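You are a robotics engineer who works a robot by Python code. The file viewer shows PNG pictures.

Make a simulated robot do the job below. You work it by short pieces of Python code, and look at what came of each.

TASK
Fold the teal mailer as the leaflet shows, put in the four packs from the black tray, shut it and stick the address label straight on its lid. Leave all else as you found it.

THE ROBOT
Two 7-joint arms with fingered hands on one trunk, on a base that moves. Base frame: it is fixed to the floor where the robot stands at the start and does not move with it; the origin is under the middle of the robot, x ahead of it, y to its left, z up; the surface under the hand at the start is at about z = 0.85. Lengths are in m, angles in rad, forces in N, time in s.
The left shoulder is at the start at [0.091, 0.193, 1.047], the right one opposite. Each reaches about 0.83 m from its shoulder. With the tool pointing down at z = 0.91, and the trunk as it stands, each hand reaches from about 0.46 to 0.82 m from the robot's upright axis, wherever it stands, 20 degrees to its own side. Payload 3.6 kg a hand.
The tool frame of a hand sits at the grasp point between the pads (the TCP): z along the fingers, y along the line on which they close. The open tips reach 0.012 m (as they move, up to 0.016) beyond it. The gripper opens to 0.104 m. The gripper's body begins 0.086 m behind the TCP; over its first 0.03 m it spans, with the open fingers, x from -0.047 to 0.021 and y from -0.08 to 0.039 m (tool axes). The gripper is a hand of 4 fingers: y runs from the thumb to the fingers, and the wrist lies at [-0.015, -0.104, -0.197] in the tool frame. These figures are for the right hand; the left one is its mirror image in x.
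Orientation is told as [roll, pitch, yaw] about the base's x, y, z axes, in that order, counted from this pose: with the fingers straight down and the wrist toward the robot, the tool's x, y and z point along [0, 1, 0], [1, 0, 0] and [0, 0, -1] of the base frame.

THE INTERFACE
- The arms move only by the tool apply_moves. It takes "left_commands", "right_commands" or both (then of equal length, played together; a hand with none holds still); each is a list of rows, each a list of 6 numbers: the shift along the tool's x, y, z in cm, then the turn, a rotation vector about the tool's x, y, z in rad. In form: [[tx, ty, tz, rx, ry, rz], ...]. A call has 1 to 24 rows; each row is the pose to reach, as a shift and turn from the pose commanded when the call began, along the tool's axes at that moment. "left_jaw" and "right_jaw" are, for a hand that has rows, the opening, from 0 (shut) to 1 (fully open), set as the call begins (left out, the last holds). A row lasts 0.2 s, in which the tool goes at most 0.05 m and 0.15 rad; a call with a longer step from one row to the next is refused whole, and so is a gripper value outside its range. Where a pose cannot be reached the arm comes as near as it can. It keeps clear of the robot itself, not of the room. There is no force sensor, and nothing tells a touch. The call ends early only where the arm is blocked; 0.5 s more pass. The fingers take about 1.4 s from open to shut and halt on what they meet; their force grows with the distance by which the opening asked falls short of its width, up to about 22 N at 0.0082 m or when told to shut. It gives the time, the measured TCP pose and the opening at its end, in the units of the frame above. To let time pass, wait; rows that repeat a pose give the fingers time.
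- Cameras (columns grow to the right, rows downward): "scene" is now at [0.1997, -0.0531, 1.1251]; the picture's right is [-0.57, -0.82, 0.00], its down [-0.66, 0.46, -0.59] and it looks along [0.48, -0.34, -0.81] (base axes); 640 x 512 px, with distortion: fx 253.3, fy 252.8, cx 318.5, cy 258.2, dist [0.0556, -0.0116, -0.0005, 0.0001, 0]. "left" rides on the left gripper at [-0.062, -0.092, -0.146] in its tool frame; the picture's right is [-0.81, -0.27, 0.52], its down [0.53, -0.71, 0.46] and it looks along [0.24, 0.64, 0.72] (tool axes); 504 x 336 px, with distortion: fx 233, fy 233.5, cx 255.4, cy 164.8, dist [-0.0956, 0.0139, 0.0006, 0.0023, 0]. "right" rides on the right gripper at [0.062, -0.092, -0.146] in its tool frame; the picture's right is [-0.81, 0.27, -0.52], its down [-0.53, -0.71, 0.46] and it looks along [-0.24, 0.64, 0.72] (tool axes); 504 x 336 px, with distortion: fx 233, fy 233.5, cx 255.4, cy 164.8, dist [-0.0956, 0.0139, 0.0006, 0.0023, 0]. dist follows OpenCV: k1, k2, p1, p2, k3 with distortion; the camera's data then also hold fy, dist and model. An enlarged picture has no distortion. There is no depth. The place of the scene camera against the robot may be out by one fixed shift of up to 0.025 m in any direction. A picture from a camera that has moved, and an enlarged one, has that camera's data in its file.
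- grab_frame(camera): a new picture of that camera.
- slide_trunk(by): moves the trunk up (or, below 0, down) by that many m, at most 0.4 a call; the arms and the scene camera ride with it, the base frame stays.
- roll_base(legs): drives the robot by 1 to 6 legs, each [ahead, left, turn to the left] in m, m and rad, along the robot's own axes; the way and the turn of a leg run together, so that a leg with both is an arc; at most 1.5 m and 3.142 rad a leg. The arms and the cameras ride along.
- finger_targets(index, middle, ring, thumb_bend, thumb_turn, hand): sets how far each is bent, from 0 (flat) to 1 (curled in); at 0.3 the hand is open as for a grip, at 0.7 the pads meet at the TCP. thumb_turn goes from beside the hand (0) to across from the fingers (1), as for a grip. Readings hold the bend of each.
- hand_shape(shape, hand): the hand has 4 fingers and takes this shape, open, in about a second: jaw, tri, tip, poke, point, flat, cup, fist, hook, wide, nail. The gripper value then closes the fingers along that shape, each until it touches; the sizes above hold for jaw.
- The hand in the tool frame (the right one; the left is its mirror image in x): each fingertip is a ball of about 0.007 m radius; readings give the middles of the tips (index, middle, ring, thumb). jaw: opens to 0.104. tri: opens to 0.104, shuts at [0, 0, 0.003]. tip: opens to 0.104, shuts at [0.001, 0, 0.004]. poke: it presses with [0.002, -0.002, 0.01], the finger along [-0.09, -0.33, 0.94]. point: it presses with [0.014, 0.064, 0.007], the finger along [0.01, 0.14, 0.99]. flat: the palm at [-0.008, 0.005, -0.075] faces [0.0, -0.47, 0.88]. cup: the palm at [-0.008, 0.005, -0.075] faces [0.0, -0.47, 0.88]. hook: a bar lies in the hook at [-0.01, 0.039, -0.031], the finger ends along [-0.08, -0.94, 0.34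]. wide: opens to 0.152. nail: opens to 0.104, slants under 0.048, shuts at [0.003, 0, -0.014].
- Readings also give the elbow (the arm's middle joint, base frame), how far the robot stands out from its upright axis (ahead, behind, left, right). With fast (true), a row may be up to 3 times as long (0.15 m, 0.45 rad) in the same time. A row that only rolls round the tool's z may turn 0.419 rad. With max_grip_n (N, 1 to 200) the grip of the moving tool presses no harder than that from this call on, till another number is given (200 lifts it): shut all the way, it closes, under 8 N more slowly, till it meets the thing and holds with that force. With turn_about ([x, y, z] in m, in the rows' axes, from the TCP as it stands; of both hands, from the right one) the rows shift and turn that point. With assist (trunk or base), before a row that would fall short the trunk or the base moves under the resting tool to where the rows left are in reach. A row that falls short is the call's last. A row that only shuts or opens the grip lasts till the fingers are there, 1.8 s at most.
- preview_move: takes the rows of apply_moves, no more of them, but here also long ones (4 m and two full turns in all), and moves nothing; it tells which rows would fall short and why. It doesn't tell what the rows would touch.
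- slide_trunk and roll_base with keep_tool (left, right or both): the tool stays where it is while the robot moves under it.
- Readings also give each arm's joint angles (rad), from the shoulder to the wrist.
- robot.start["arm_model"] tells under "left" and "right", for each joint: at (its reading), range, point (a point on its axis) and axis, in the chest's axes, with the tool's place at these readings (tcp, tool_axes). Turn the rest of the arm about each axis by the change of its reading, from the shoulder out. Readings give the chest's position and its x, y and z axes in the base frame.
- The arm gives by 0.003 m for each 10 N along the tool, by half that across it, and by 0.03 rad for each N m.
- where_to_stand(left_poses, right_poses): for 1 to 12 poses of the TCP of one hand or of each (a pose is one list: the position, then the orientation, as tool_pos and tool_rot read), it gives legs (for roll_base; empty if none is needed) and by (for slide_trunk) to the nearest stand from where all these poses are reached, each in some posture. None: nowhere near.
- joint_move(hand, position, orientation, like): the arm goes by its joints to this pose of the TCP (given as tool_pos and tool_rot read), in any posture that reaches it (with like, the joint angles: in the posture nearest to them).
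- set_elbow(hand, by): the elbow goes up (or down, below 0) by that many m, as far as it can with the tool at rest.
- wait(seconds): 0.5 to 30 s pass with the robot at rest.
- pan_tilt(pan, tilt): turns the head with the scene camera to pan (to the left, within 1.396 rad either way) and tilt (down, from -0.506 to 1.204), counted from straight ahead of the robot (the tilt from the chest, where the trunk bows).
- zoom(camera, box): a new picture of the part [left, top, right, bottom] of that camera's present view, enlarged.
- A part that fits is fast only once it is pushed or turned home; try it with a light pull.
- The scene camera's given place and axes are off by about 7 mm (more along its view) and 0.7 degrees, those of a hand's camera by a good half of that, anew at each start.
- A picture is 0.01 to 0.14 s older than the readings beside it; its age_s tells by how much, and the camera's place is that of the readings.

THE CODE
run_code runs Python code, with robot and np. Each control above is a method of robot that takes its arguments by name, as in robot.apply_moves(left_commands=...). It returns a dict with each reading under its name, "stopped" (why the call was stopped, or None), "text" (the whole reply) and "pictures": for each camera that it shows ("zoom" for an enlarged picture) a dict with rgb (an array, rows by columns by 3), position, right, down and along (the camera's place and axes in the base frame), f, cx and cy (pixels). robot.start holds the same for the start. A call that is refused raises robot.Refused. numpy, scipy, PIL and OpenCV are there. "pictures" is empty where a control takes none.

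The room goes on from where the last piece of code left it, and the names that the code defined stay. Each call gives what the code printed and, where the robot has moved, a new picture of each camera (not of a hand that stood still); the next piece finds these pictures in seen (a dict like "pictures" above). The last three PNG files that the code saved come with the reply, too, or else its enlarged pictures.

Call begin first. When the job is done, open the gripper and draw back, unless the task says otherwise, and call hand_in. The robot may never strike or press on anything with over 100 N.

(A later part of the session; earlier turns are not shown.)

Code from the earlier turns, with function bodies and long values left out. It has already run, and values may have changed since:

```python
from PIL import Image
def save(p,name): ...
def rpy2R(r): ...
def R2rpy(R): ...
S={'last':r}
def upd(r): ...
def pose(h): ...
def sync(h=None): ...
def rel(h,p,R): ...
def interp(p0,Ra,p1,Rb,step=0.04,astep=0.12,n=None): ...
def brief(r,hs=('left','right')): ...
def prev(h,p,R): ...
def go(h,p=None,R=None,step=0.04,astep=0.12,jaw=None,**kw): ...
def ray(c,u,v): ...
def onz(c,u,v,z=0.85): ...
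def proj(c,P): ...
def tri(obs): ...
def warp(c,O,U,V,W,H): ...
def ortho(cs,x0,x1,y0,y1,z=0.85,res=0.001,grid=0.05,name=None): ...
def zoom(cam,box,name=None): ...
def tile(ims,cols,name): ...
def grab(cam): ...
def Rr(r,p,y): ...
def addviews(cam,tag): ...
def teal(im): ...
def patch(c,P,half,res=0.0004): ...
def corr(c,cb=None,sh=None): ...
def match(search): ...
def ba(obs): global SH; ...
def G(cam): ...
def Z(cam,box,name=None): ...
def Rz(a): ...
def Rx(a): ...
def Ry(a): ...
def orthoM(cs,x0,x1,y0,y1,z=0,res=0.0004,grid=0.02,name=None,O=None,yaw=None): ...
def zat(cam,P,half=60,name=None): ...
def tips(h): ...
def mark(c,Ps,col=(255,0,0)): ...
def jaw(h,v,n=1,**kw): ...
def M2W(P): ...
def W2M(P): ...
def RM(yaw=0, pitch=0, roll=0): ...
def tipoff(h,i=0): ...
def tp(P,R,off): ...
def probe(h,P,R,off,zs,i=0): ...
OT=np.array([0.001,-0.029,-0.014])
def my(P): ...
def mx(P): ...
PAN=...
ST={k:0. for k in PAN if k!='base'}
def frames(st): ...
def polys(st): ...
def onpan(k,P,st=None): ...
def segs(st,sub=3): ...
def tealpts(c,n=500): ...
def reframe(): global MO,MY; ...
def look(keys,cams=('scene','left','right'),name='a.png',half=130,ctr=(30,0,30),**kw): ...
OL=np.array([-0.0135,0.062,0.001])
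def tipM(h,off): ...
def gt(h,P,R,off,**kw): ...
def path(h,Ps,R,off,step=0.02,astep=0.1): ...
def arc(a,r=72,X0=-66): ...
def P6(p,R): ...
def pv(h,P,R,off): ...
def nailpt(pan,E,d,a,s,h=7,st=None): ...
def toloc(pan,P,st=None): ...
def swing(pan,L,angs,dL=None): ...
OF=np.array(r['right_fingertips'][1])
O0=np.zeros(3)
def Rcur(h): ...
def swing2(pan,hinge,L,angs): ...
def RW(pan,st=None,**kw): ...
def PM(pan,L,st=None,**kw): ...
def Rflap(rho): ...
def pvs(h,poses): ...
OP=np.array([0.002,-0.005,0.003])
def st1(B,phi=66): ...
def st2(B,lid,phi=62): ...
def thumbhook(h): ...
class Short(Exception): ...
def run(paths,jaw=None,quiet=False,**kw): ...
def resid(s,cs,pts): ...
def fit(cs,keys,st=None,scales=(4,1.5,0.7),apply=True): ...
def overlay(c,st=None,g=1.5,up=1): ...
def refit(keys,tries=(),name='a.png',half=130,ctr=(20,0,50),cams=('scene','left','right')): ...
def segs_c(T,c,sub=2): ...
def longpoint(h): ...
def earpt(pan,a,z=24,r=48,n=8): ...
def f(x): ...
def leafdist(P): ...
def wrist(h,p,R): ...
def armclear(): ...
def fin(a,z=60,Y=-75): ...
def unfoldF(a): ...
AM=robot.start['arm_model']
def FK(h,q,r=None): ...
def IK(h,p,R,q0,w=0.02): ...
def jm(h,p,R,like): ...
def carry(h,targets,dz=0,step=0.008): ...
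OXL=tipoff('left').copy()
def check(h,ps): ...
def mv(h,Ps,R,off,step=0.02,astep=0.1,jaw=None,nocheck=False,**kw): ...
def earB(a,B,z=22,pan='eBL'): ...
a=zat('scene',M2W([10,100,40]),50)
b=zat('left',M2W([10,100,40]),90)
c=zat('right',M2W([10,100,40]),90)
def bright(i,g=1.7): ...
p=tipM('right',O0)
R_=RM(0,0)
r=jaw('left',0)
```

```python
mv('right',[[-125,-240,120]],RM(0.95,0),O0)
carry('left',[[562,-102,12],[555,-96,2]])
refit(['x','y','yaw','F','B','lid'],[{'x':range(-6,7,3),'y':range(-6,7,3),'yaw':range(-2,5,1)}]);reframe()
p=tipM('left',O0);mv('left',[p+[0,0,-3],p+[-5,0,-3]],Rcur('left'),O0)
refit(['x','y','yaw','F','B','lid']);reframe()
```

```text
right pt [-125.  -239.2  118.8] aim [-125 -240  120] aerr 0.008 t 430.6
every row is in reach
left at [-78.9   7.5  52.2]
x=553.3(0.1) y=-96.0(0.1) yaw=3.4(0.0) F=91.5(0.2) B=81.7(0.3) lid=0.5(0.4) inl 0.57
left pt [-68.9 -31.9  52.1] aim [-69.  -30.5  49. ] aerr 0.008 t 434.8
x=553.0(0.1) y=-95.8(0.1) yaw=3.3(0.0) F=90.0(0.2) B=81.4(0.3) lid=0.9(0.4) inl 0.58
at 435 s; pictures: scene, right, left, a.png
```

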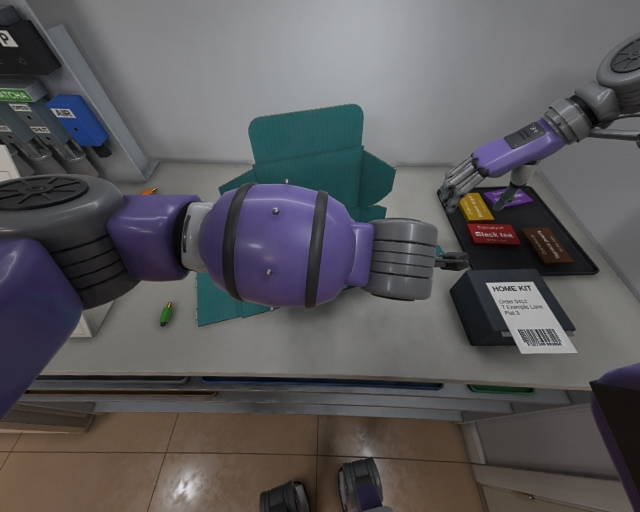

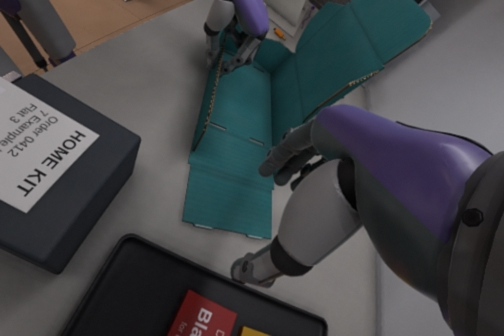

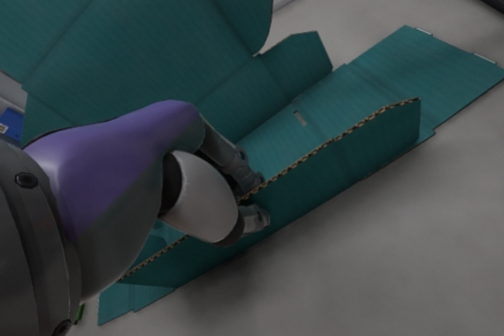

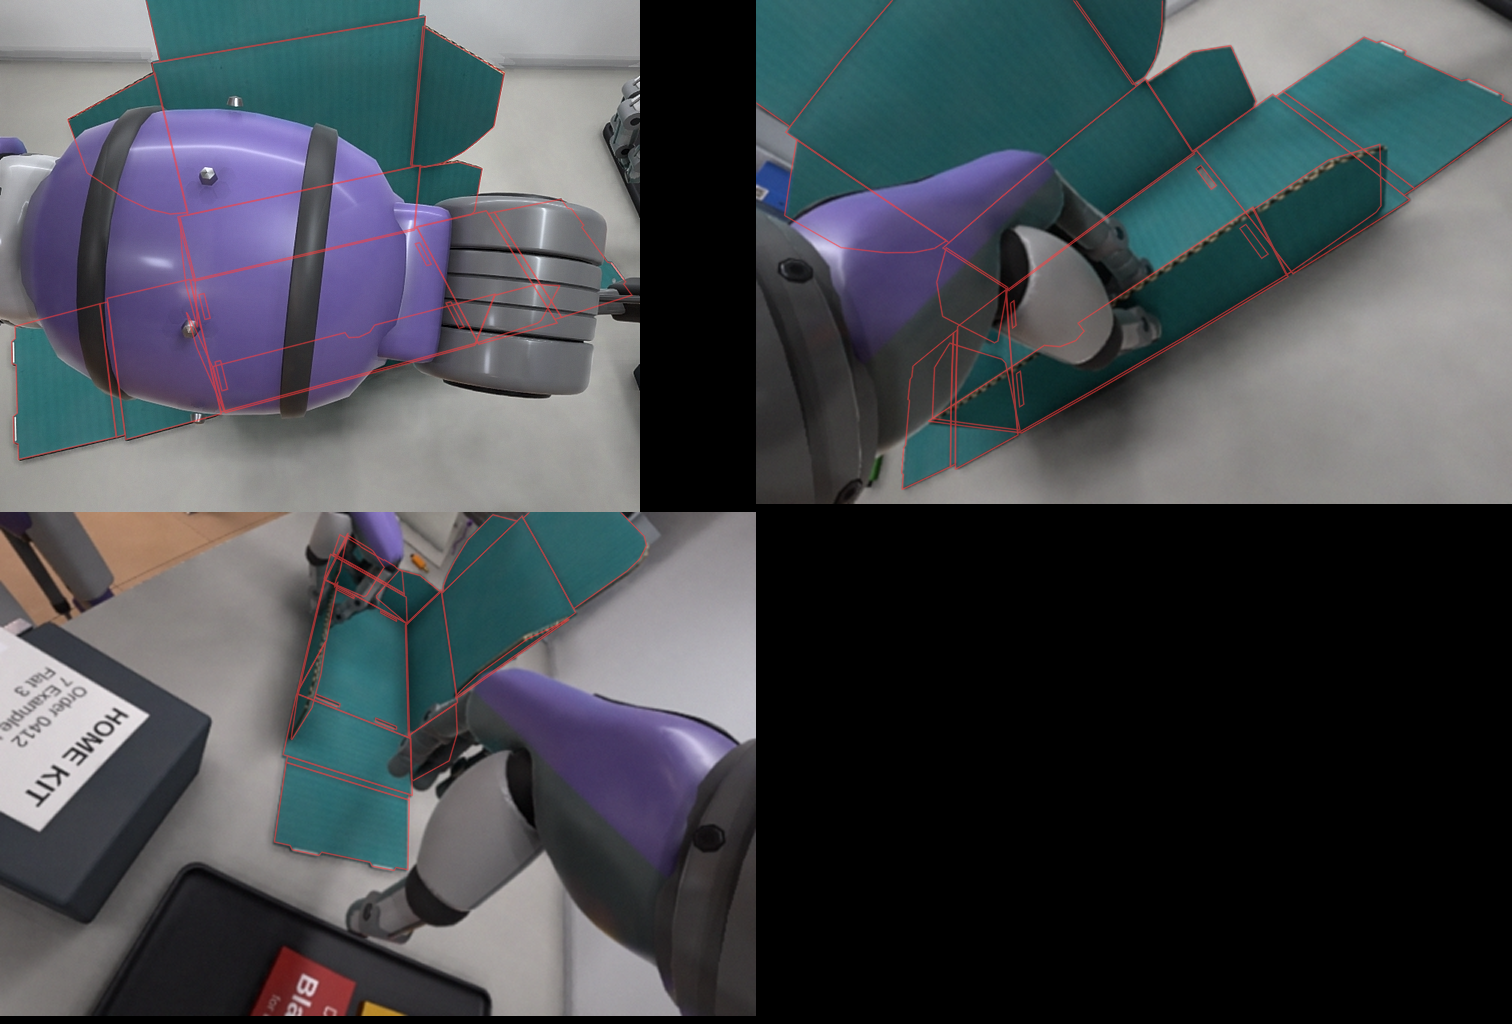

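```python
p=tipM('left',O0);mv('left',[p+[-2,0,0]],Rcur('left'),O0)
longpoint('right');OX=tipoff('right').copy()
Rer=RM(1.58,0)
mv('right',[[-70,-195,90],[-86,-185,40],[-86,-155,24]],Rer,OX,step=0.02)
ST['F']=89
mv('right',[earpt('eFR',a) for a in range(-10,45,10)],Rer,OX,step=0.008)
ST['eFR']=40
refit(['x','y','yaw','F','eFR'],[{'eFR':range(-8,9,4)}],cams=('left','right'));reframe()
```

```text
left pt [-69.1 -31.4  52.4] aim [-70.6 -30.8  49. ] aerr 0.006 t 435.3
[[0.0109, 0.0948, -0.0231], [-0.0095, -0.0079, -0.0574], [-0.0245, -0.0086, -0.0622], [0.0174, 0.0311, -0.027]] [0.0, 1.0, 1.0, 0.99, 0.87]
right pt [ -88.5 -153.8   23.7] aim [ -86 -155   24] aerr 0.008 t 441.3
right pt [ -42.6 -145.8   25.5] aim [ -41.7 -146.4   24.3] aerr 0.010 t 443.9
x=551.4(0.1) y=-96.2(0.2) yaw=3.3(0.1) F=87.3(0.3) eFR=39.9(0.4) inl 0.34
at 444 s; pictures: scene, right, a.png
```

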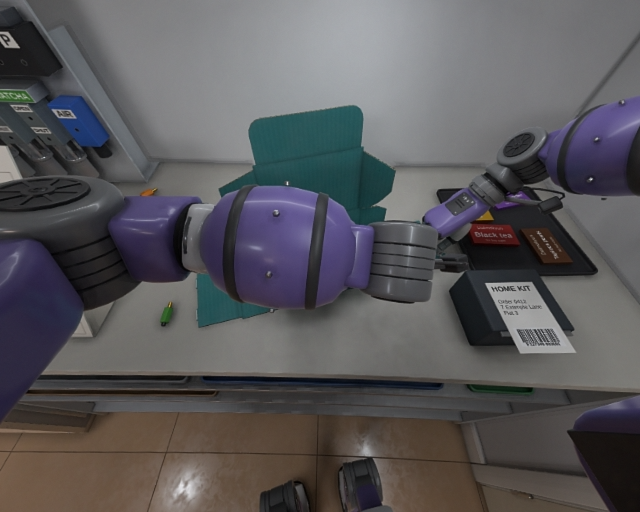

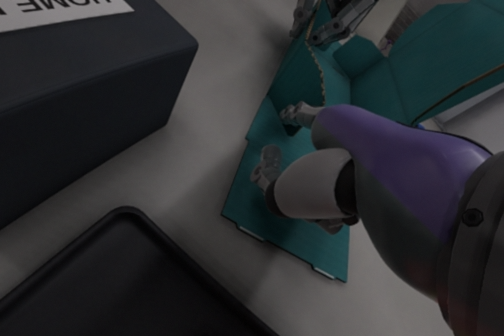

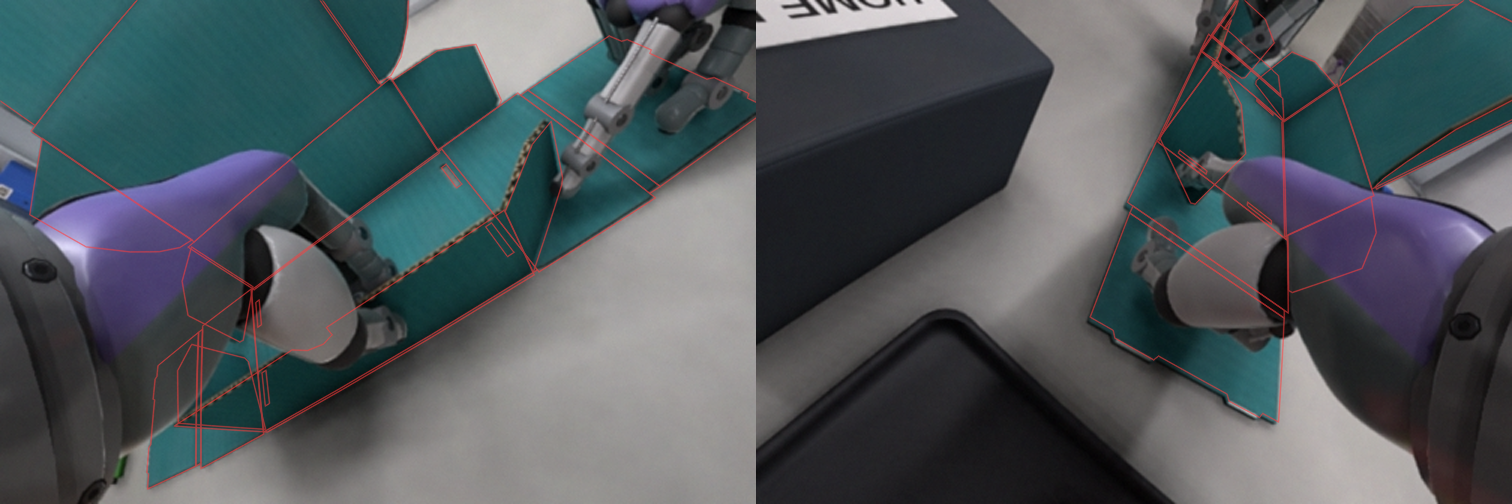

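```python
ST['F']=89
mv('right',[earpt('eFR',a,r=46) for a in (50,60,70,80,90,100,110,120,128)],Rer,OX,step=0.008)
ST['eFR']=128
refit(['x','y','yaw','F','eFR'],[{'eFR':range(-8,9,4)}],cams=('left','right'),name='b.png');reframe()
mv('right',[earpt('eFR',a,r=46) for a in (115,100,85,70)]+[[-15,-165,28]],Rer,OX,step=0.012)
ST['eFR']=90
refit(['x','y','yaw','F','eFR','B'],[{'eFR':range(-12,13,3)}],cams=('left','right'));reframe()
```

```text
right pt [-25.7 -82.3  26.7] aim [-25.3 -82.5  24.6] aerr 0.010 t 447.7
x=551.3(0.1) y=-95.9(0.1) yaw=3.5(0.0) F=89.2(0.2) eFR=127.2(0.5) inl 0.35
right pt [ -14.7 -164.1   28.4] aim [ -15 -165   28] aerr 0.009 t 451.3
x=551.4(0.2) y=-95.8(0.2) yaw=3.6(0.1) F=89.2(0.2) eFR=86.8(0.7) B=81.2(0.1) inl 0.35
at 451 s; pictures: scene, right, b.png, a.png
```

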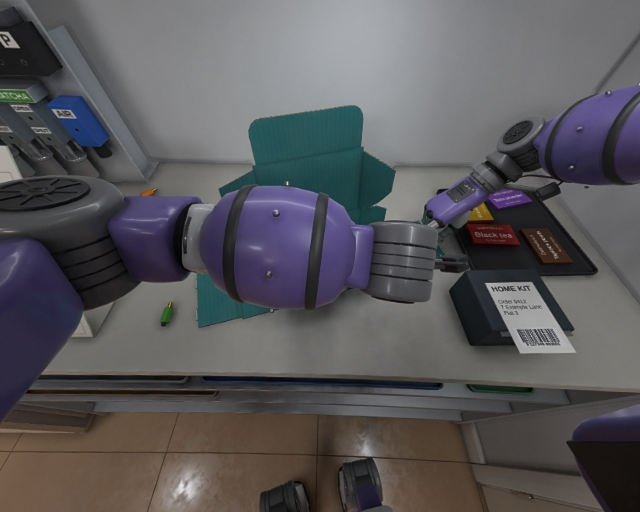

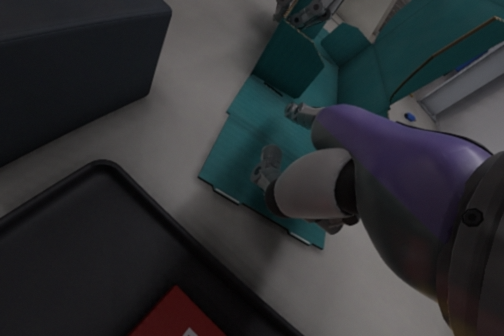

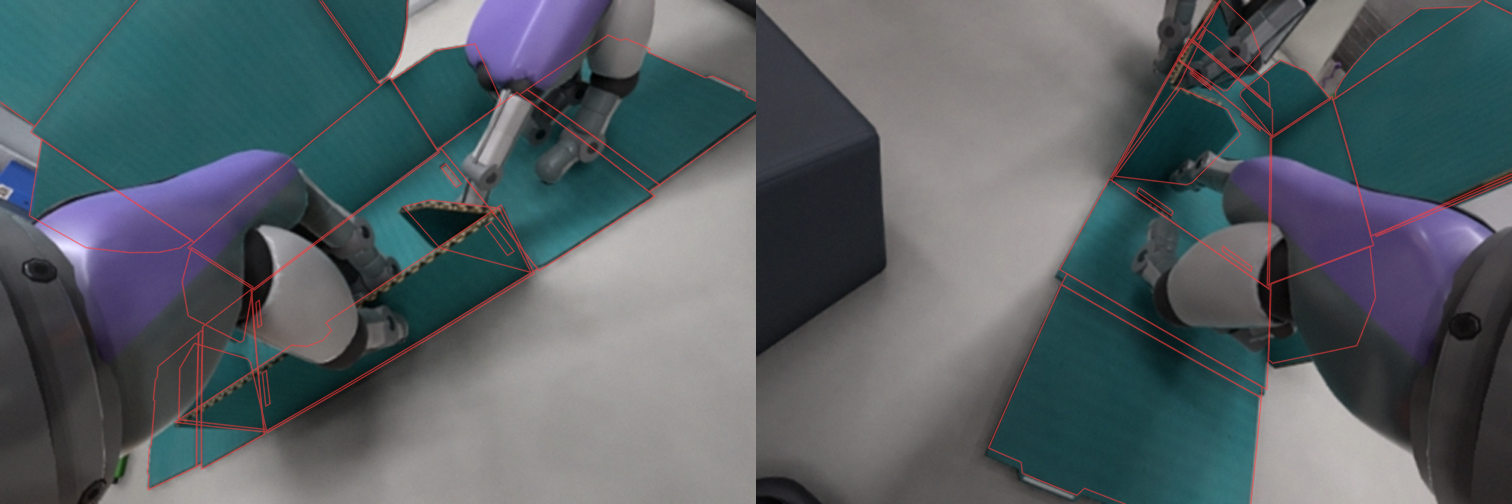

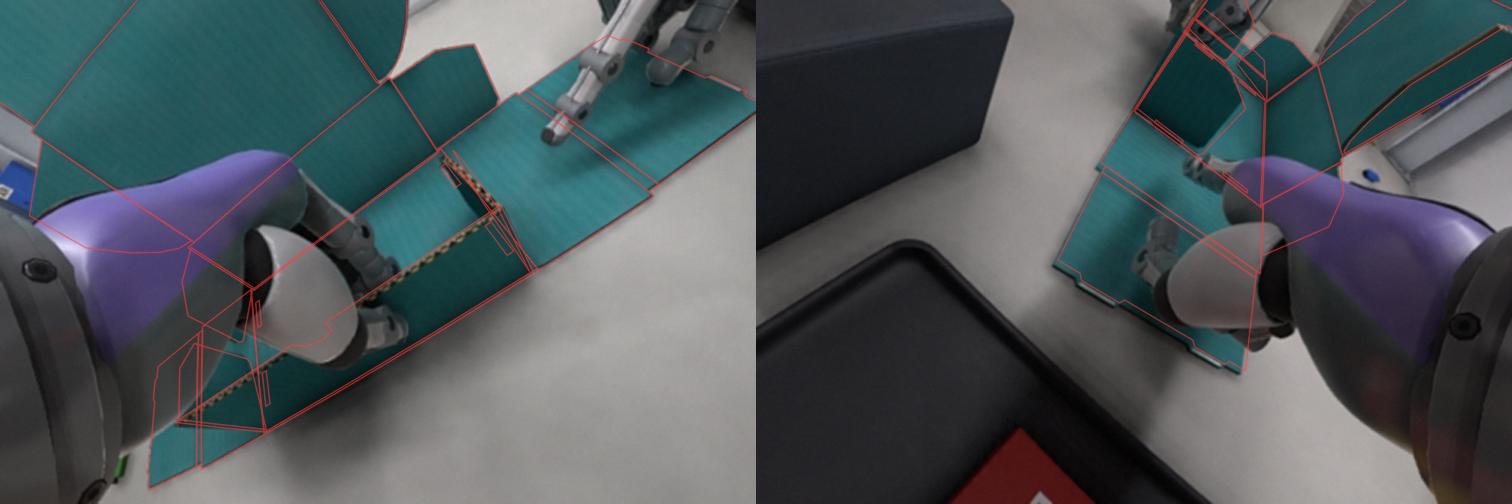

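```python
p=tipM('left',O0);mv('left',[p+[3,0,3]],Rcur('left'),O0)
r=jaw('left',0.35)
mv('left',[p+[3,0,55],[-40,10,118]],[Rcur('left'),RM(-0.6,0)],O0)
r=upd(robot.hand_shape(shape='jaw',hand='left'));r=jaw('left',0.7)
refit(['x','y','yaw','F','B','lid'],name=None);reframe()
RHl=RM(-1.0,0.03)
mv('left',[[-5,16,112],[-5,16,20],[6,16,18],[6,16,7]],RHl,O0,step=0.015)
refit(['x','y','yaw','F','B','lid'],name=None);reframe()
Rb=RM(1.15,0)
mv('right',[[0,-190,30],[92,-190,28],[92,-153,20]],[Rer,Rb,Rb],OX,step=0.02)
aa=list(range(-10,45,10))
mv('right',[earB(a,np.interp(a,[-10,20],[ST['B'],86]),z=20,pan='eBR') for a in aa],[RM(np.interp(a,[0,70],[1.15,1.45]),0) for a in aa],OX,step=0.008)
ST['eBR']=40
refit(['x','y','yaw','B','lid','eBR'],[{'B':range(-2,11,2)},{'eBR':range(-16,9,4)}],half=110,ctr=(40,-70,60));reframe()
```

```text
left pt [-66.  -31.1  53.3] aim [-66.3 -30.6  52. ] aerr 0.002 t 451.9
left pt [-39.7   9.5 120. ] aim [-40  10 118] aerr 0.005 t 455.8
x=551.1(0.1) y=-96.6(0.2) yaw=3.6(0.0) F=91.4(0.2) B=81.8(0.3) lid=-0.6(0.5) inl 0.46
left pt [ 6.2 15.  15. ] aim [ 6 16  7] aerr 0.020 t 461.3
x=551.8(0.1) y=-96.5(0.2) yaw=3.7(0.0) F=90.7(0.1) B=81.3(0.2) lid=0.4(0.4) inl 0.45
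right pt [  91.3 -151.4   18.6] aim [  92 -153   20] aerr 0.005 t 464.4
right pt [  40.9 -145.6   20.6] aim [  42.7 -146.4   21.5] aerr 0.008 t 467.1
x=552.9(0.1) y=-96.7(0.2) yaw=3.3(0.0) B=89.0(0.3) lid=-1.3(0.6) eBR=45.1(0.3) inl 0.42
at 467 s; pictures: scene, right, left, a.png
```

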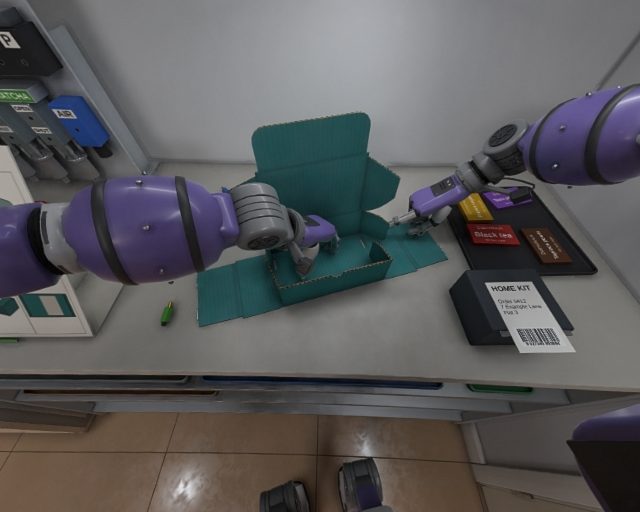

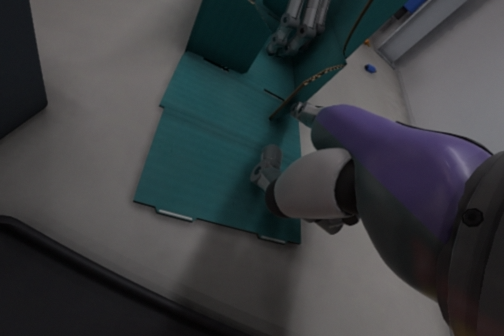

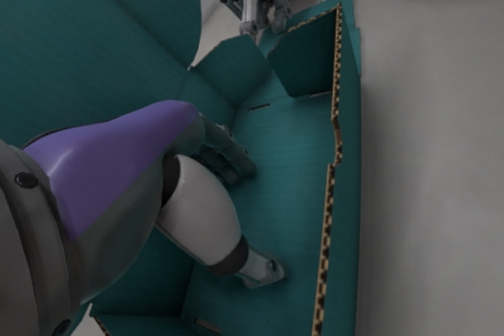

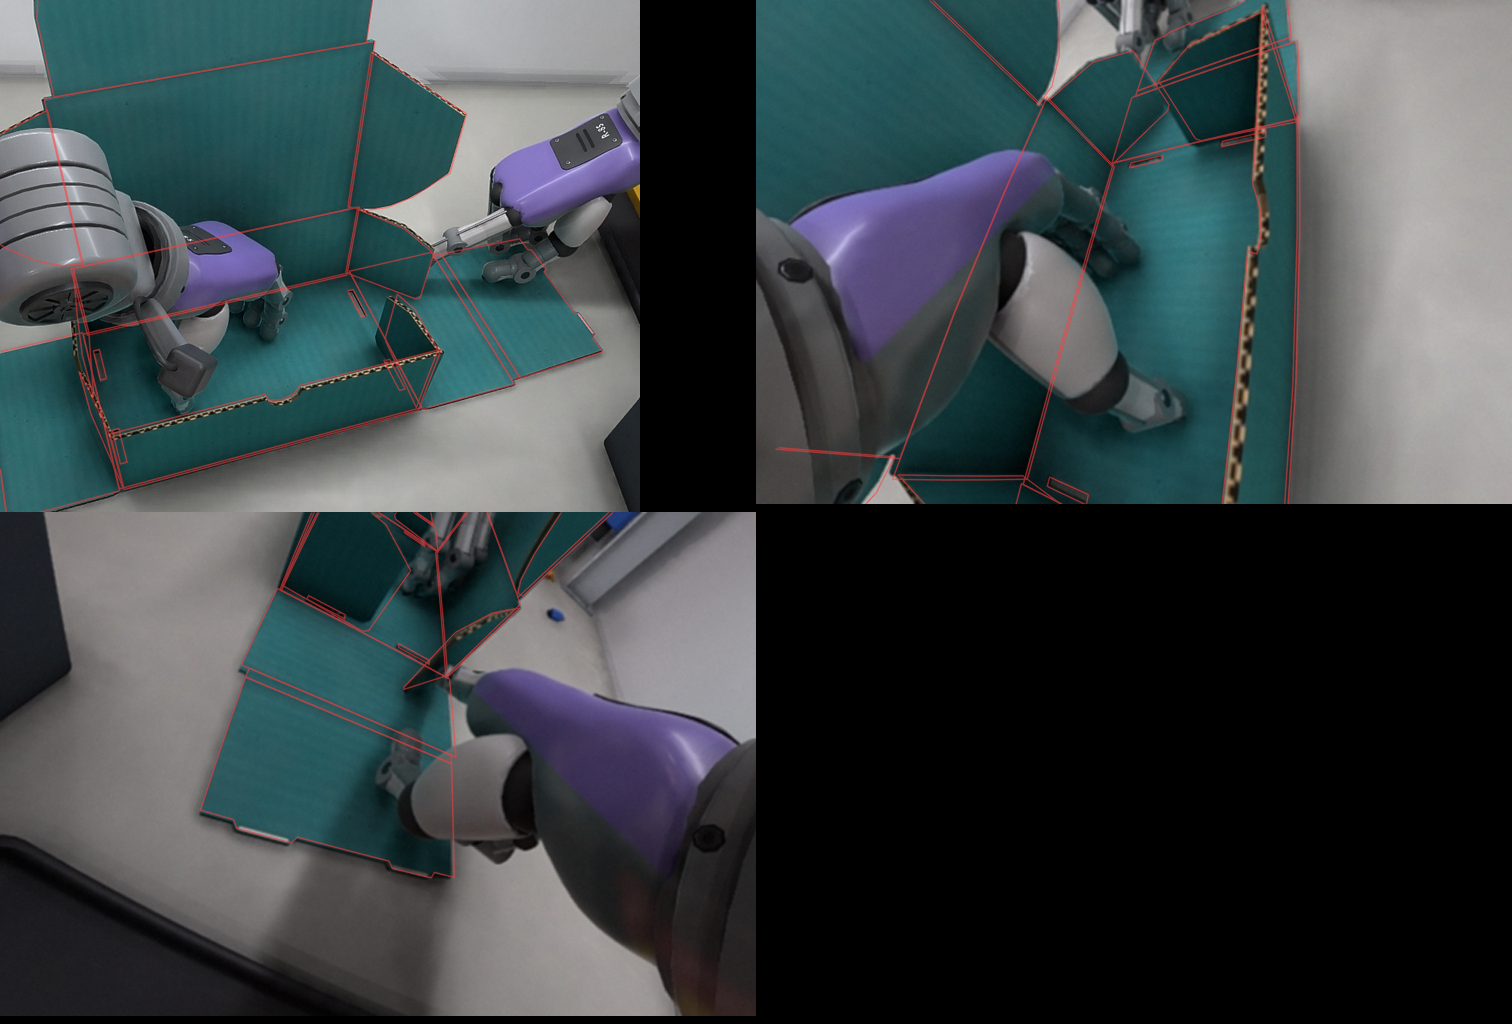

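```python
def earB(a,B,z=20,pan='eBR',r=43):
    sg=1 if pan[-1]=='L' else -1
    P=PM(pan,[66+z,sg*(104.5+r),-9],**{pan:a,'B':B});P[2]=z+1;return P
aa=[50,60,70,80,90,100,110,120,128]
Rb=RM(1.45,0)
mv('right',[earB(a,88) for a in aa],[RM(np.interp(a,[0,70],[1.15,1.45]),0) for a in aa],OX,step=0.008)
ST['eBR']=128
refit(['x','y','yaw','B','lid','eBR'],[{'B':range(-10,3,2)},{'eBR':range(-8,9,4)}],half=100,ctr=(30,-70,60),name='b.png');reframe()
mv('right',[earB(a,87) for a in (115,100,85,70)]+[[20,-165,28]],Rb,OX,step=0.012)
ST['eBR']=86
refit(['x','y','yaw','B','lid','eBR','eFR','F'],[{'B':range(-4,9,2)},{'eBR':range(-12,13,3)}],half=100,ctr=(30,-70,60));reframe()
```

```text
right pt [ 27.3 -84.4  22.3] aim [ 27.9 -84.3  21. ] aerr 0.007 t 470.0
x=553.0(0.1) y=-96.4(0.1) yaw=3.3(0.0) B=80.0(0.3) lid=0.8(0.6) eBR=125.5(0.5) inl 0.41
right pt [  21.9 -164.    28.2] aim [  20 -165   28] aerr 0.008 t 472.4
x=551.8(0.1) y=-96.8(0.1) yaw=3.6(0.0) B=80.7(0.3) lid=0.1(0.6) eBR=91.2(0.5) eFR=89.8(1.1) F=90.7(0.1) inl 0.46
at 472 s; pictures: scene, right, b.png, a.png
```

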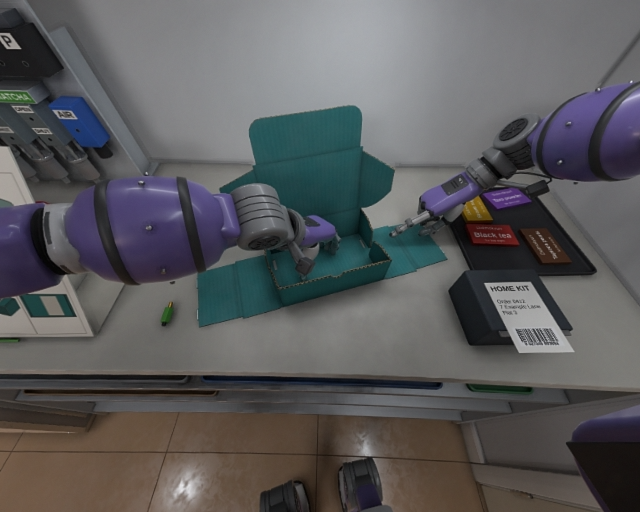

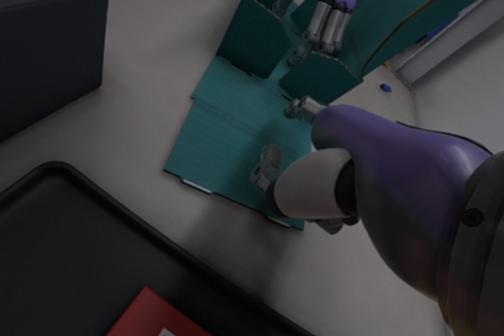

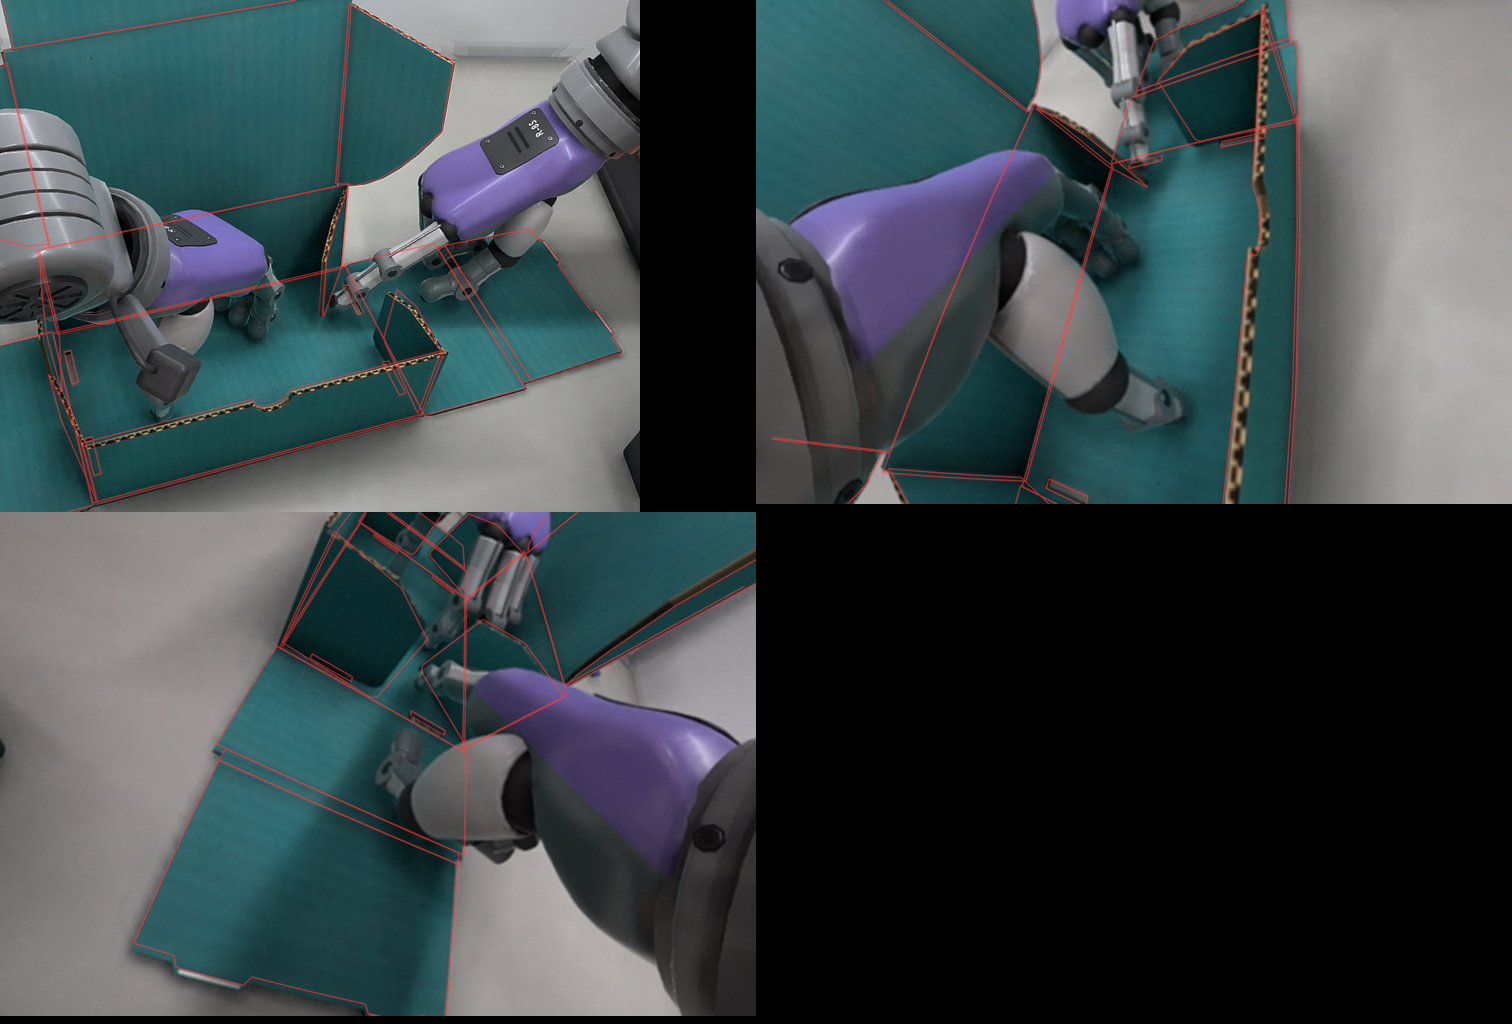

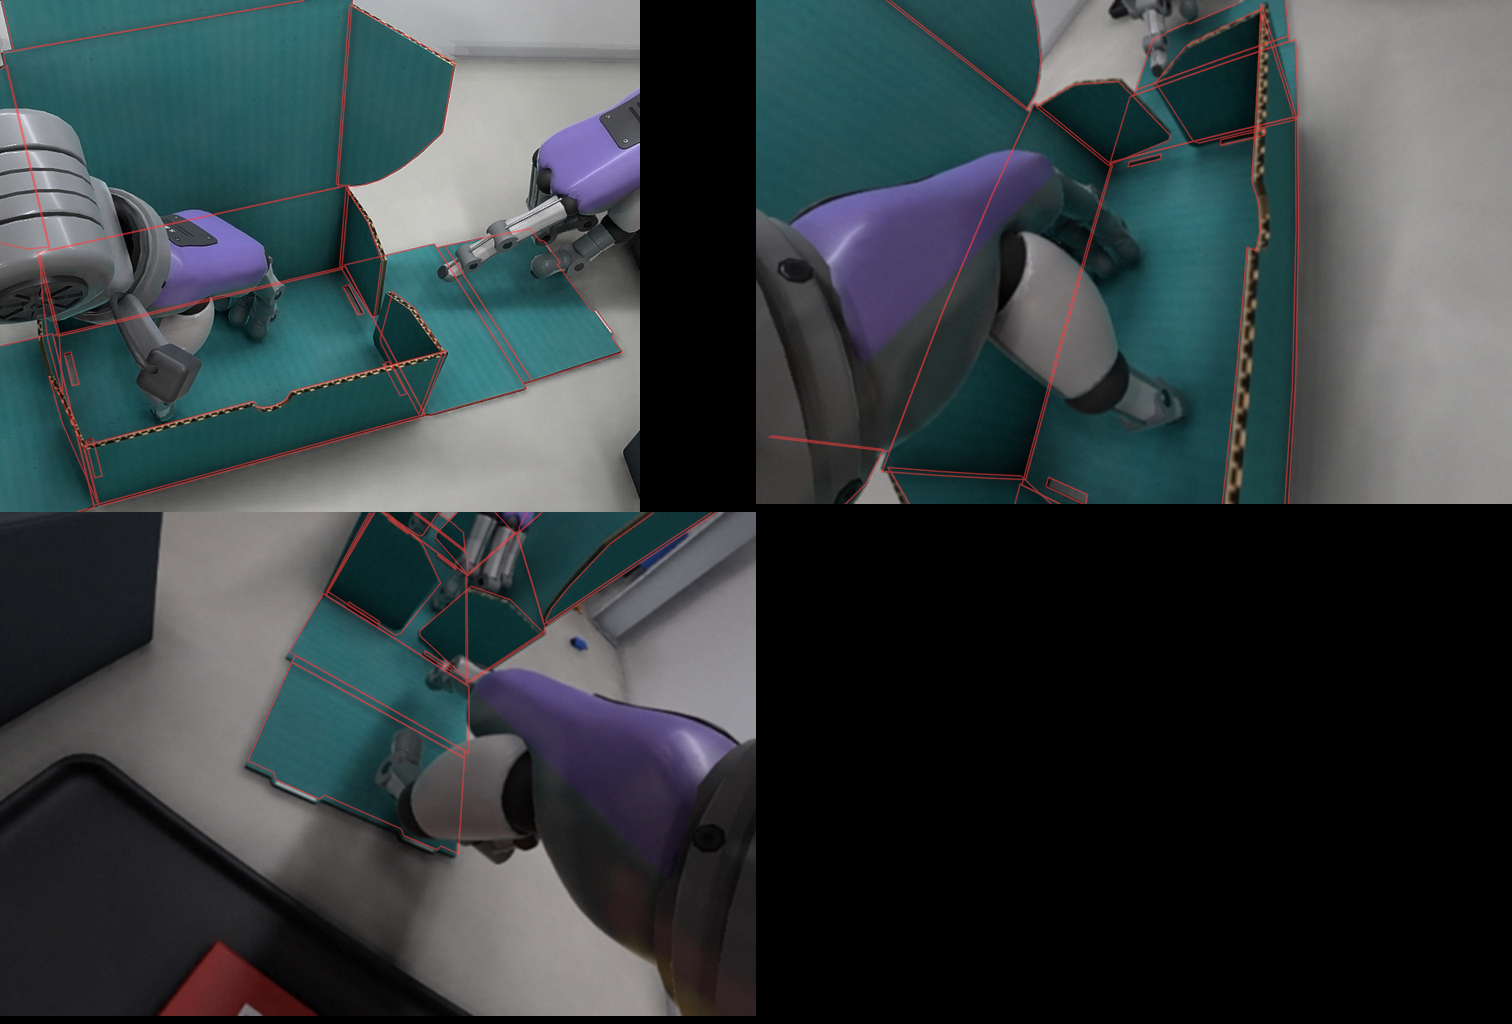

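```python
print(PAN)
print(O0,OT,OL,OX,OXL,OF,OP)
refit([],name='a.png')
Image.fromarray(bright(G('scene'),1.3)).resize((1280,1024),Image.BICUBIC).save('b.png')
```

```text
{'base': (None, None, None, [(66, 108), (66, -108), (-66, -108), (-66, 108)]), 'F': ('base', (-66, 0), (0, 1, 0), [(-66, 105), (-138, 105), (-138, 11), (-130, 8), (-127, 0), (-130, -8), (-138, -11), (-138, -105), (-66, -105)]), 'B': ('base', (66, 0), (0, -1, 0), [(66, 105), (138.5, 105), (138.5, -105), (66, -105)]), 'lid': ('B', (138.5, 0), (0, -1, 0), [(138.5, 97), (267, 97), (267, -97), (138.5, -97)]), 'tuck': ('lid', (267, 0), (0, -1, 0), [(267, 91.5), (311, 91.5), (322, 88.5), (330.5, 80.5), (333.5, 69.5), (333.5, -69.5), (330.5, -80.5), (322, -88.5), (311, -91.5), (267, -91.5)]), 'eFL': ('F', (0, 104.5), (1, 0, 0), [(-69, 104.5), (-69, 163), (-72, 166), (-120.5, 166), (-133.5, 141), (-136.5, 104.5)]), 'eBL': ('B', (0, 104.5), (1, 0, 0), [(69, 104.5), (69, 163), (72, 166), (120.5, 166), (133.5, 141), (136.5, 104.5)]), 'dL': ('lid', (0, 96.5), (1, 0, 0), [(141, 96.5), (143, 110), (152, 125), (168, 141), (195, 160), (238.5, 160), (260, 96.5)]), 'sL': ('base', (0, 108), (1, 0, 0), [(67.5, 108), (67.5, 180.5), (-67.5, 180.5), (-67.5, 108)]), 'pL': ('sL', (0, 180.5), (1, 0, 0), [(63.5, 180.5), (63.5, 187), (-63.5, 187), (-63.5, 180.5)]), 'iL': ('pL', (0, 187), (1, 0, 0), [(63.5, 187), (60.5, 257.5), (48, 257.5), (46, 260.5), (24, 260.5), (22, 257.5), (-22, 257.5), (-24, 260.5), (-46, 260.5), (-48, 257.5), (-60.5, 257.5), (-63.5, 187)]), 'eFR': ('F', (0, -104.5), (-1, 0, 0), [(-69, -104.5), (-69, -163), (-72, -166), (-120.5, -166), (-133.5, -141), (-136.5, -104.5)]), 'eBR': ('B', (0, -104.5), (-1, 0, 0), [(69, -104.5), (69, -163), (72, -166), (120.5, -166), (133.5, -141), (136.5, -104.5)]), 'dR': ('lid',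 (0, -96.5), (-1, 0, 0), [(141, -96.5), (143, -110), (152, -125), (168, -141), (195, -160), (238.5, -160), (260, -96.5)]), 'sR': ('base', (0, -108), (-1, 0, 0), [(67.5, -108), (67.5, -180.5), (-67.5, -180.5), (-67.5, -108)]), 'pR': ('sR', (0, -180.5), (-1, 0, 0), [(63.5, -180.5), (63.5, -187), (-63.5, -187), (-63.5, -180.5)]), 'iR': ('pR', (0, -187), (-1, 0, 0), [(63.5, -187), (60.5, -257.5), (48, -257.5), (46, -260.5), (24, -260.5), (22, -257.5), (-22, -257.5), (-24, -260.5), (-46, -260.5), (-48, -257.5), (-60.5, -257.5), (-63.5, -187)])}
[0. 0. 0.] [ 0.001 -0.029 -0.014] [-0.0135  0.062   0.001 ] [ 0.0109  0.0948 -0.0231] [-0.012   0.0959 -0.024 ] [-0.0099  0.1042 -0.0168] [ 0.002 -0.005  0.003]
at 472 s; pictures: a.png, b.png
```

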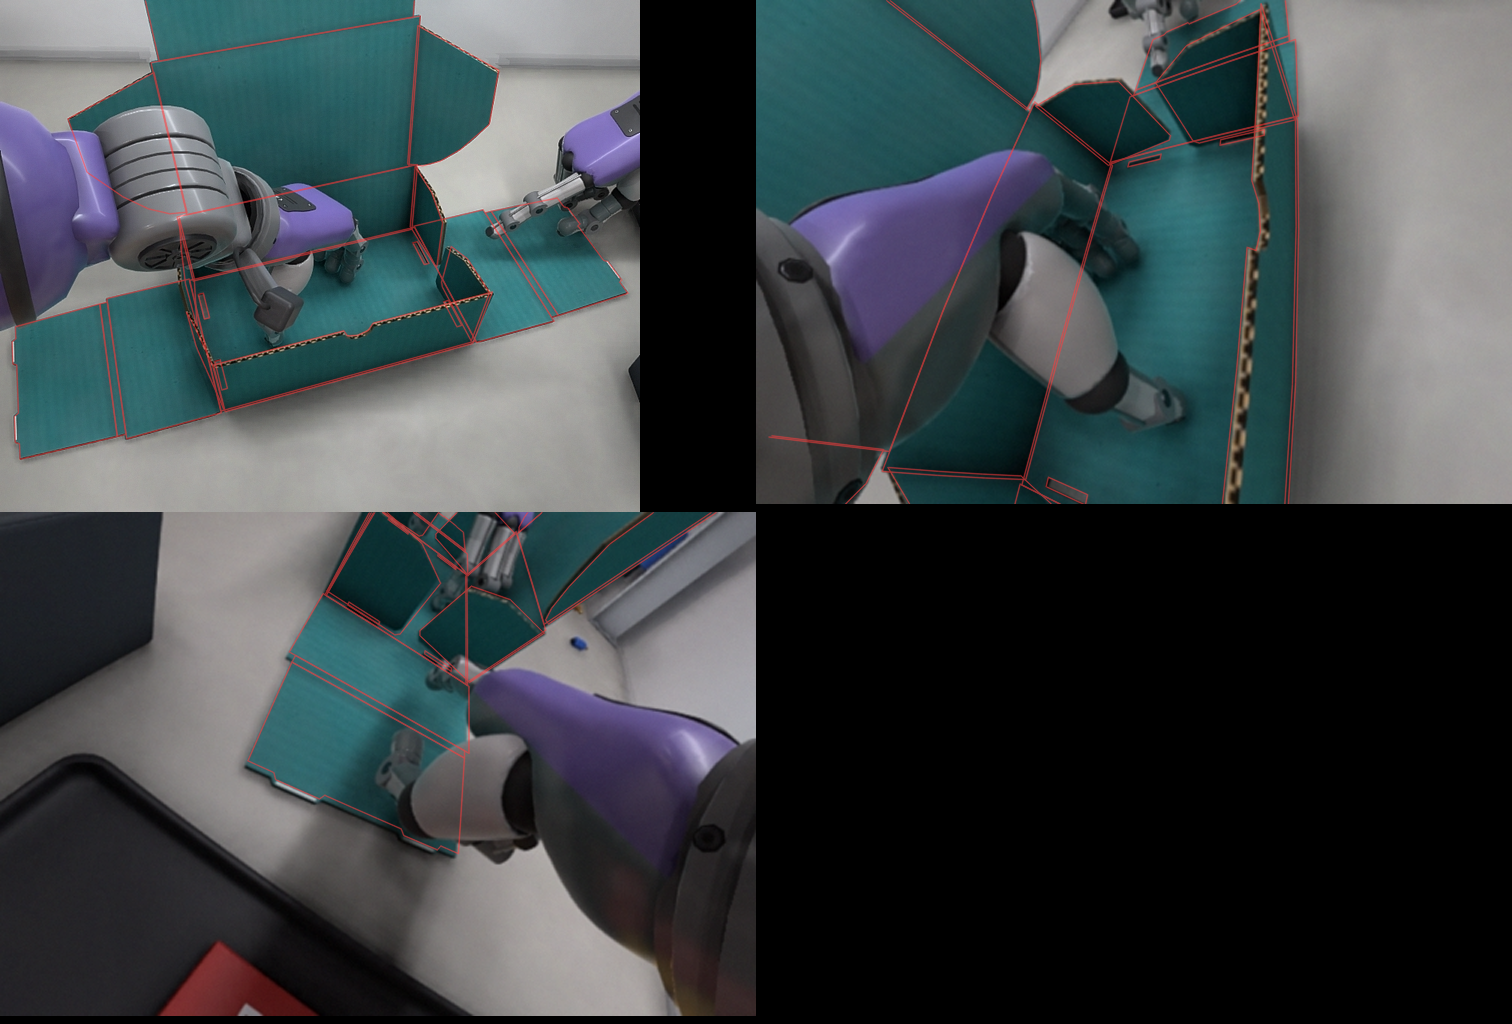

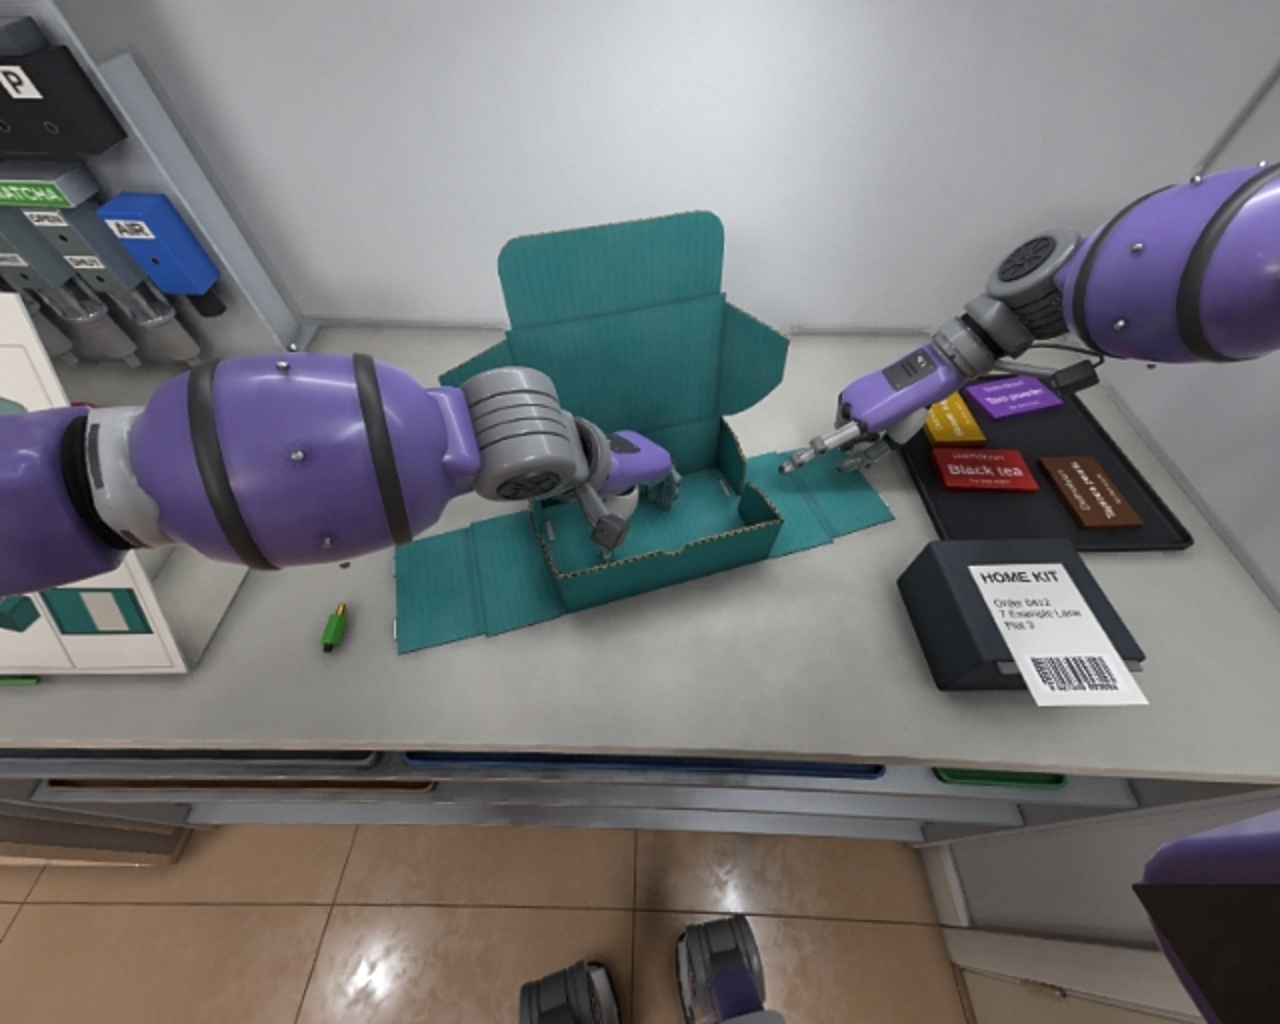

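```python
r=S['last']
print({k:r[k] for k in r if k.startswith('right') or k.startswith('left')})
print(np.round(AM['right']['range'],2).tolist())
RL=np.array([[0,1,0],[0,0,-1],[-1,0,0]]).T
def flappose(L=(225,-132,-1),back=0,tilt=0,**kw):
    R=RW('dR',**kw)@RL@Ry(tilt);P=PM('dR',L,**kw)
    return M2W(P)-R[:,2]*back/1000,R
q=np.array(r['right_joints'] if 'right_joints' in r else r['right_joint_angles'])
for kw in [dict(back=50),dict(),dict(B=90,lid=-10,dR=20),dict(B=91,lid=-25,dR=-25)]:
    p,R=flappose(**kw);q,e=IK('right',p,R,q);print(kw,W2M(p).round(),R2rpy(R).round(2),q.round(2),round(e,3),wrist('right',p,R).round(3))
```

```text
{'left_tool_pos': [0.557, -0.0817, 0.8645], 'left_tool_rot': [0.005, 0.004, -0.942], 'left_finger_gap': 0.0728, 'left_shape': 'jaw', 'left_bend': [0.42, 0.42, 0.42, 0.41, 0.99], 'left_fingertips': [[-0.0063, 0.0431, 0.0027], [0.0113, 0.0436, 0.0042], [0.0273, 0.0443, -0.0003], [0.0003, -0.0441, 0.0029]], 'left_joint angles': [1.723, 0.379, -1.728, 1.738, 0.895, -0.815, 0.651], 'left_elbow': [0.4367, 0.2819, 1.1289], 'right_tool_pos': [0.589, -0.354, 0.8548], 'right_tool_rot': [0.001, -0.008, 1.505], 'right_finger_gap': 0.0499, 'right_shape': 'fingers', 'right_bend': [0.01, 1.0, 1.0, 0.99, 0.87], 'right_fingertips': [[0.0122, 0.096, -0.0245], [-0.0095, -0.0079, -0.0574], [-0.0245, -0.0086, -0.0622], [0.0174, 0.0311, -0.027]], 'right_joint angles': [-1.141, 2.189, 0.892, 1.061, 2.698, -1.093, -1.897], 'right_elbow': [0.3496, -0.4316, 1.1967], "right joints allow a turn about the tool's z of": [1.571, -0.698]}
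[[-1.15, 2.97], [-0.4, 2.57], [-2.57, 2.57], [0.03, 2.51], [-2.86, 2.86], [-2.01, 2.01], [-3.0, 3.0]]
Traceback (most recent call last):
  File "code93", line 9, in <module>
    q=np.array(r['right_joints'] if 'right_joints' in r else r['right_joint_angles'])
                                                             ~^^^^^^^^^^^^^^^^^^^^^^
KeyError: 'right_joint_angles'
at 472 s; pictures: none, as the robot has not moved
```

```python
def Q(h): return np.array(S['last'][h+'_joint angles'])
print(np.round(AM['right']['at'],2),np.round(AM['left']['at'],2))
for q in [Q('right'),np.array(AM['right']['at']),np.array([1.2,0.5,1.2,1.5,-0.9,-0.8,-0.6])]:
  for kw in [dict(back=50),dict(),dict(B=90,lid=-10,dR=20),dict(B=91,lid=-25,dR=-25)]:
    p,R=flappose(**kw);q,e=IK('right',p,R,q);print(kw,W2M(p).round(),R2rpy(R).round(2),q.round(2),round(e,3),wrist('right',p,R).round(3),FK('right',q)[2].round(2) if np.ndim(FK('right',q)[2])==1 else '')
  print()
```

```text
[ 1.35  2.24 -0.31  1.85  2.19 -1.24  0.04] [ 2.21  0.24 -0.94  1.67  0.95 -2.01  1.09]
{'back': 50} [  74. -121.  210.] [-0.12  0.11 -0.75] [-0.54  2.56  0.89  1.71  1.51 -1.39  1.71] 0.002 [ 0.579 -0.152  1.268] 
{} [  66. -121.  161.] [-0.12  0.11 -0.75] [-0.62  2.55  0.85  1.77  1.43 -1.33  1.82] 0.0 [ 0.571 -0.153  1.219] 
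{'B': 90, 'lid': -10, 'dR': 20} [  69. -130.  160.] [-0.06  0.16 -0.29] [-0.6   2.38  0.85  1.83  1.37 -1.09  1.35] 0.0 [ 0.561 -0.205  1.222] 
{'B': 91, 'lid': -25, 'dR': -25} [ 114. -129.  145.] [0.19 0.38 0.53] [-1.    2.45  1.28  1.15  1.95 -1.19 -0.06] 0.001 [ 0.677 -0.276  1.211] 

{'back': 50} [  74. -121.  210.] [-0.12  0.11 -0.75] [-0.54  2.56  0.88  1.72  1.51 -1.38  1.71] 0.001 [ 0.579 -0.152  1.268] 
{} [  66. -121.  161.] [-0.12  0.11 -0.75] [-0.61  2.55  0.84  1.77  1.43 -1.32  1.82] 0.0 [ 0.571 -0.153  1.219] 
{'B': 90, 'lid': -10, 'dR': 20} [  69. -130.  160.] [-0.06  0.16 -0.29] [-0.6   2.38  0.85  1.83  1.37 -1.08  1.35] 0.0 [ 0.561 -0.205  1.222] 
{'B': 91, 'lid': -25, 'dR': -25} [ 114. -129.  145.] [0.19 0.38 0.53] [-1.    2.45  1.27  1.15  1.95 -1.19 -0.06] 0.001 [ 0.677 -0.276  1.211] 

{'back': 50} [  74. -121.  210.] [-0.12  0.11 -0.75] [ 1.33 -0.39  0.26  1.72 -1.   -1.96  0.07] 0.0 [ 0.579 -0.152  1.268] 
{} [  66. -121.  161.] [-0.12  0.11 -0.75] [ 1.19 -0.39  0.24  1.77 -0.94 -1.89  0.12] 0.0 [ 0.571 -0.153  1.219] 
{'B': 90, 'lid': -10, 'dR': 20} [  69. -130.  160.] [-0.06  0.16 -0.29] [ 1.21 -0.32  0.33  1.83 -0.62 -1.94 -0.27] 0.0 [ 0.561 -0.205  1.222] 
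{'B': 91, 'lid': -25, 'dR': -25} [ 114. -129.  145.] [0.19 0.38 0.53] [ 1.58 -0.21  0.71  1.15 -0.48 -2.   -0.88] 0.001 [ 0.677 -0.276  1.211]
at 472 s; pictures: none, as the robot has not moved
```

```python
mv('right',[[20,-180,150]],RM(1.45,0),OX,step=0.03)
upd(robot.hand_shape(shape='jaw',hand='right'));jaw('right',0.35)
p,R=flappose(back=55)
ps=path('right',[[40,-240,200],[60,-200,222]],[RM(0.5,0),R],O0,step=0.03,astep=0.12)
print(len(ps),pvs('right',ps[::2]+[ps[-1]]))
```

```text
right pt [  19.6 -179.3  148.2] aim [  20 -180  150] aerr 0.004 t 474.6
19 every row is in reach
at 477 s; pictures: scene, right
```

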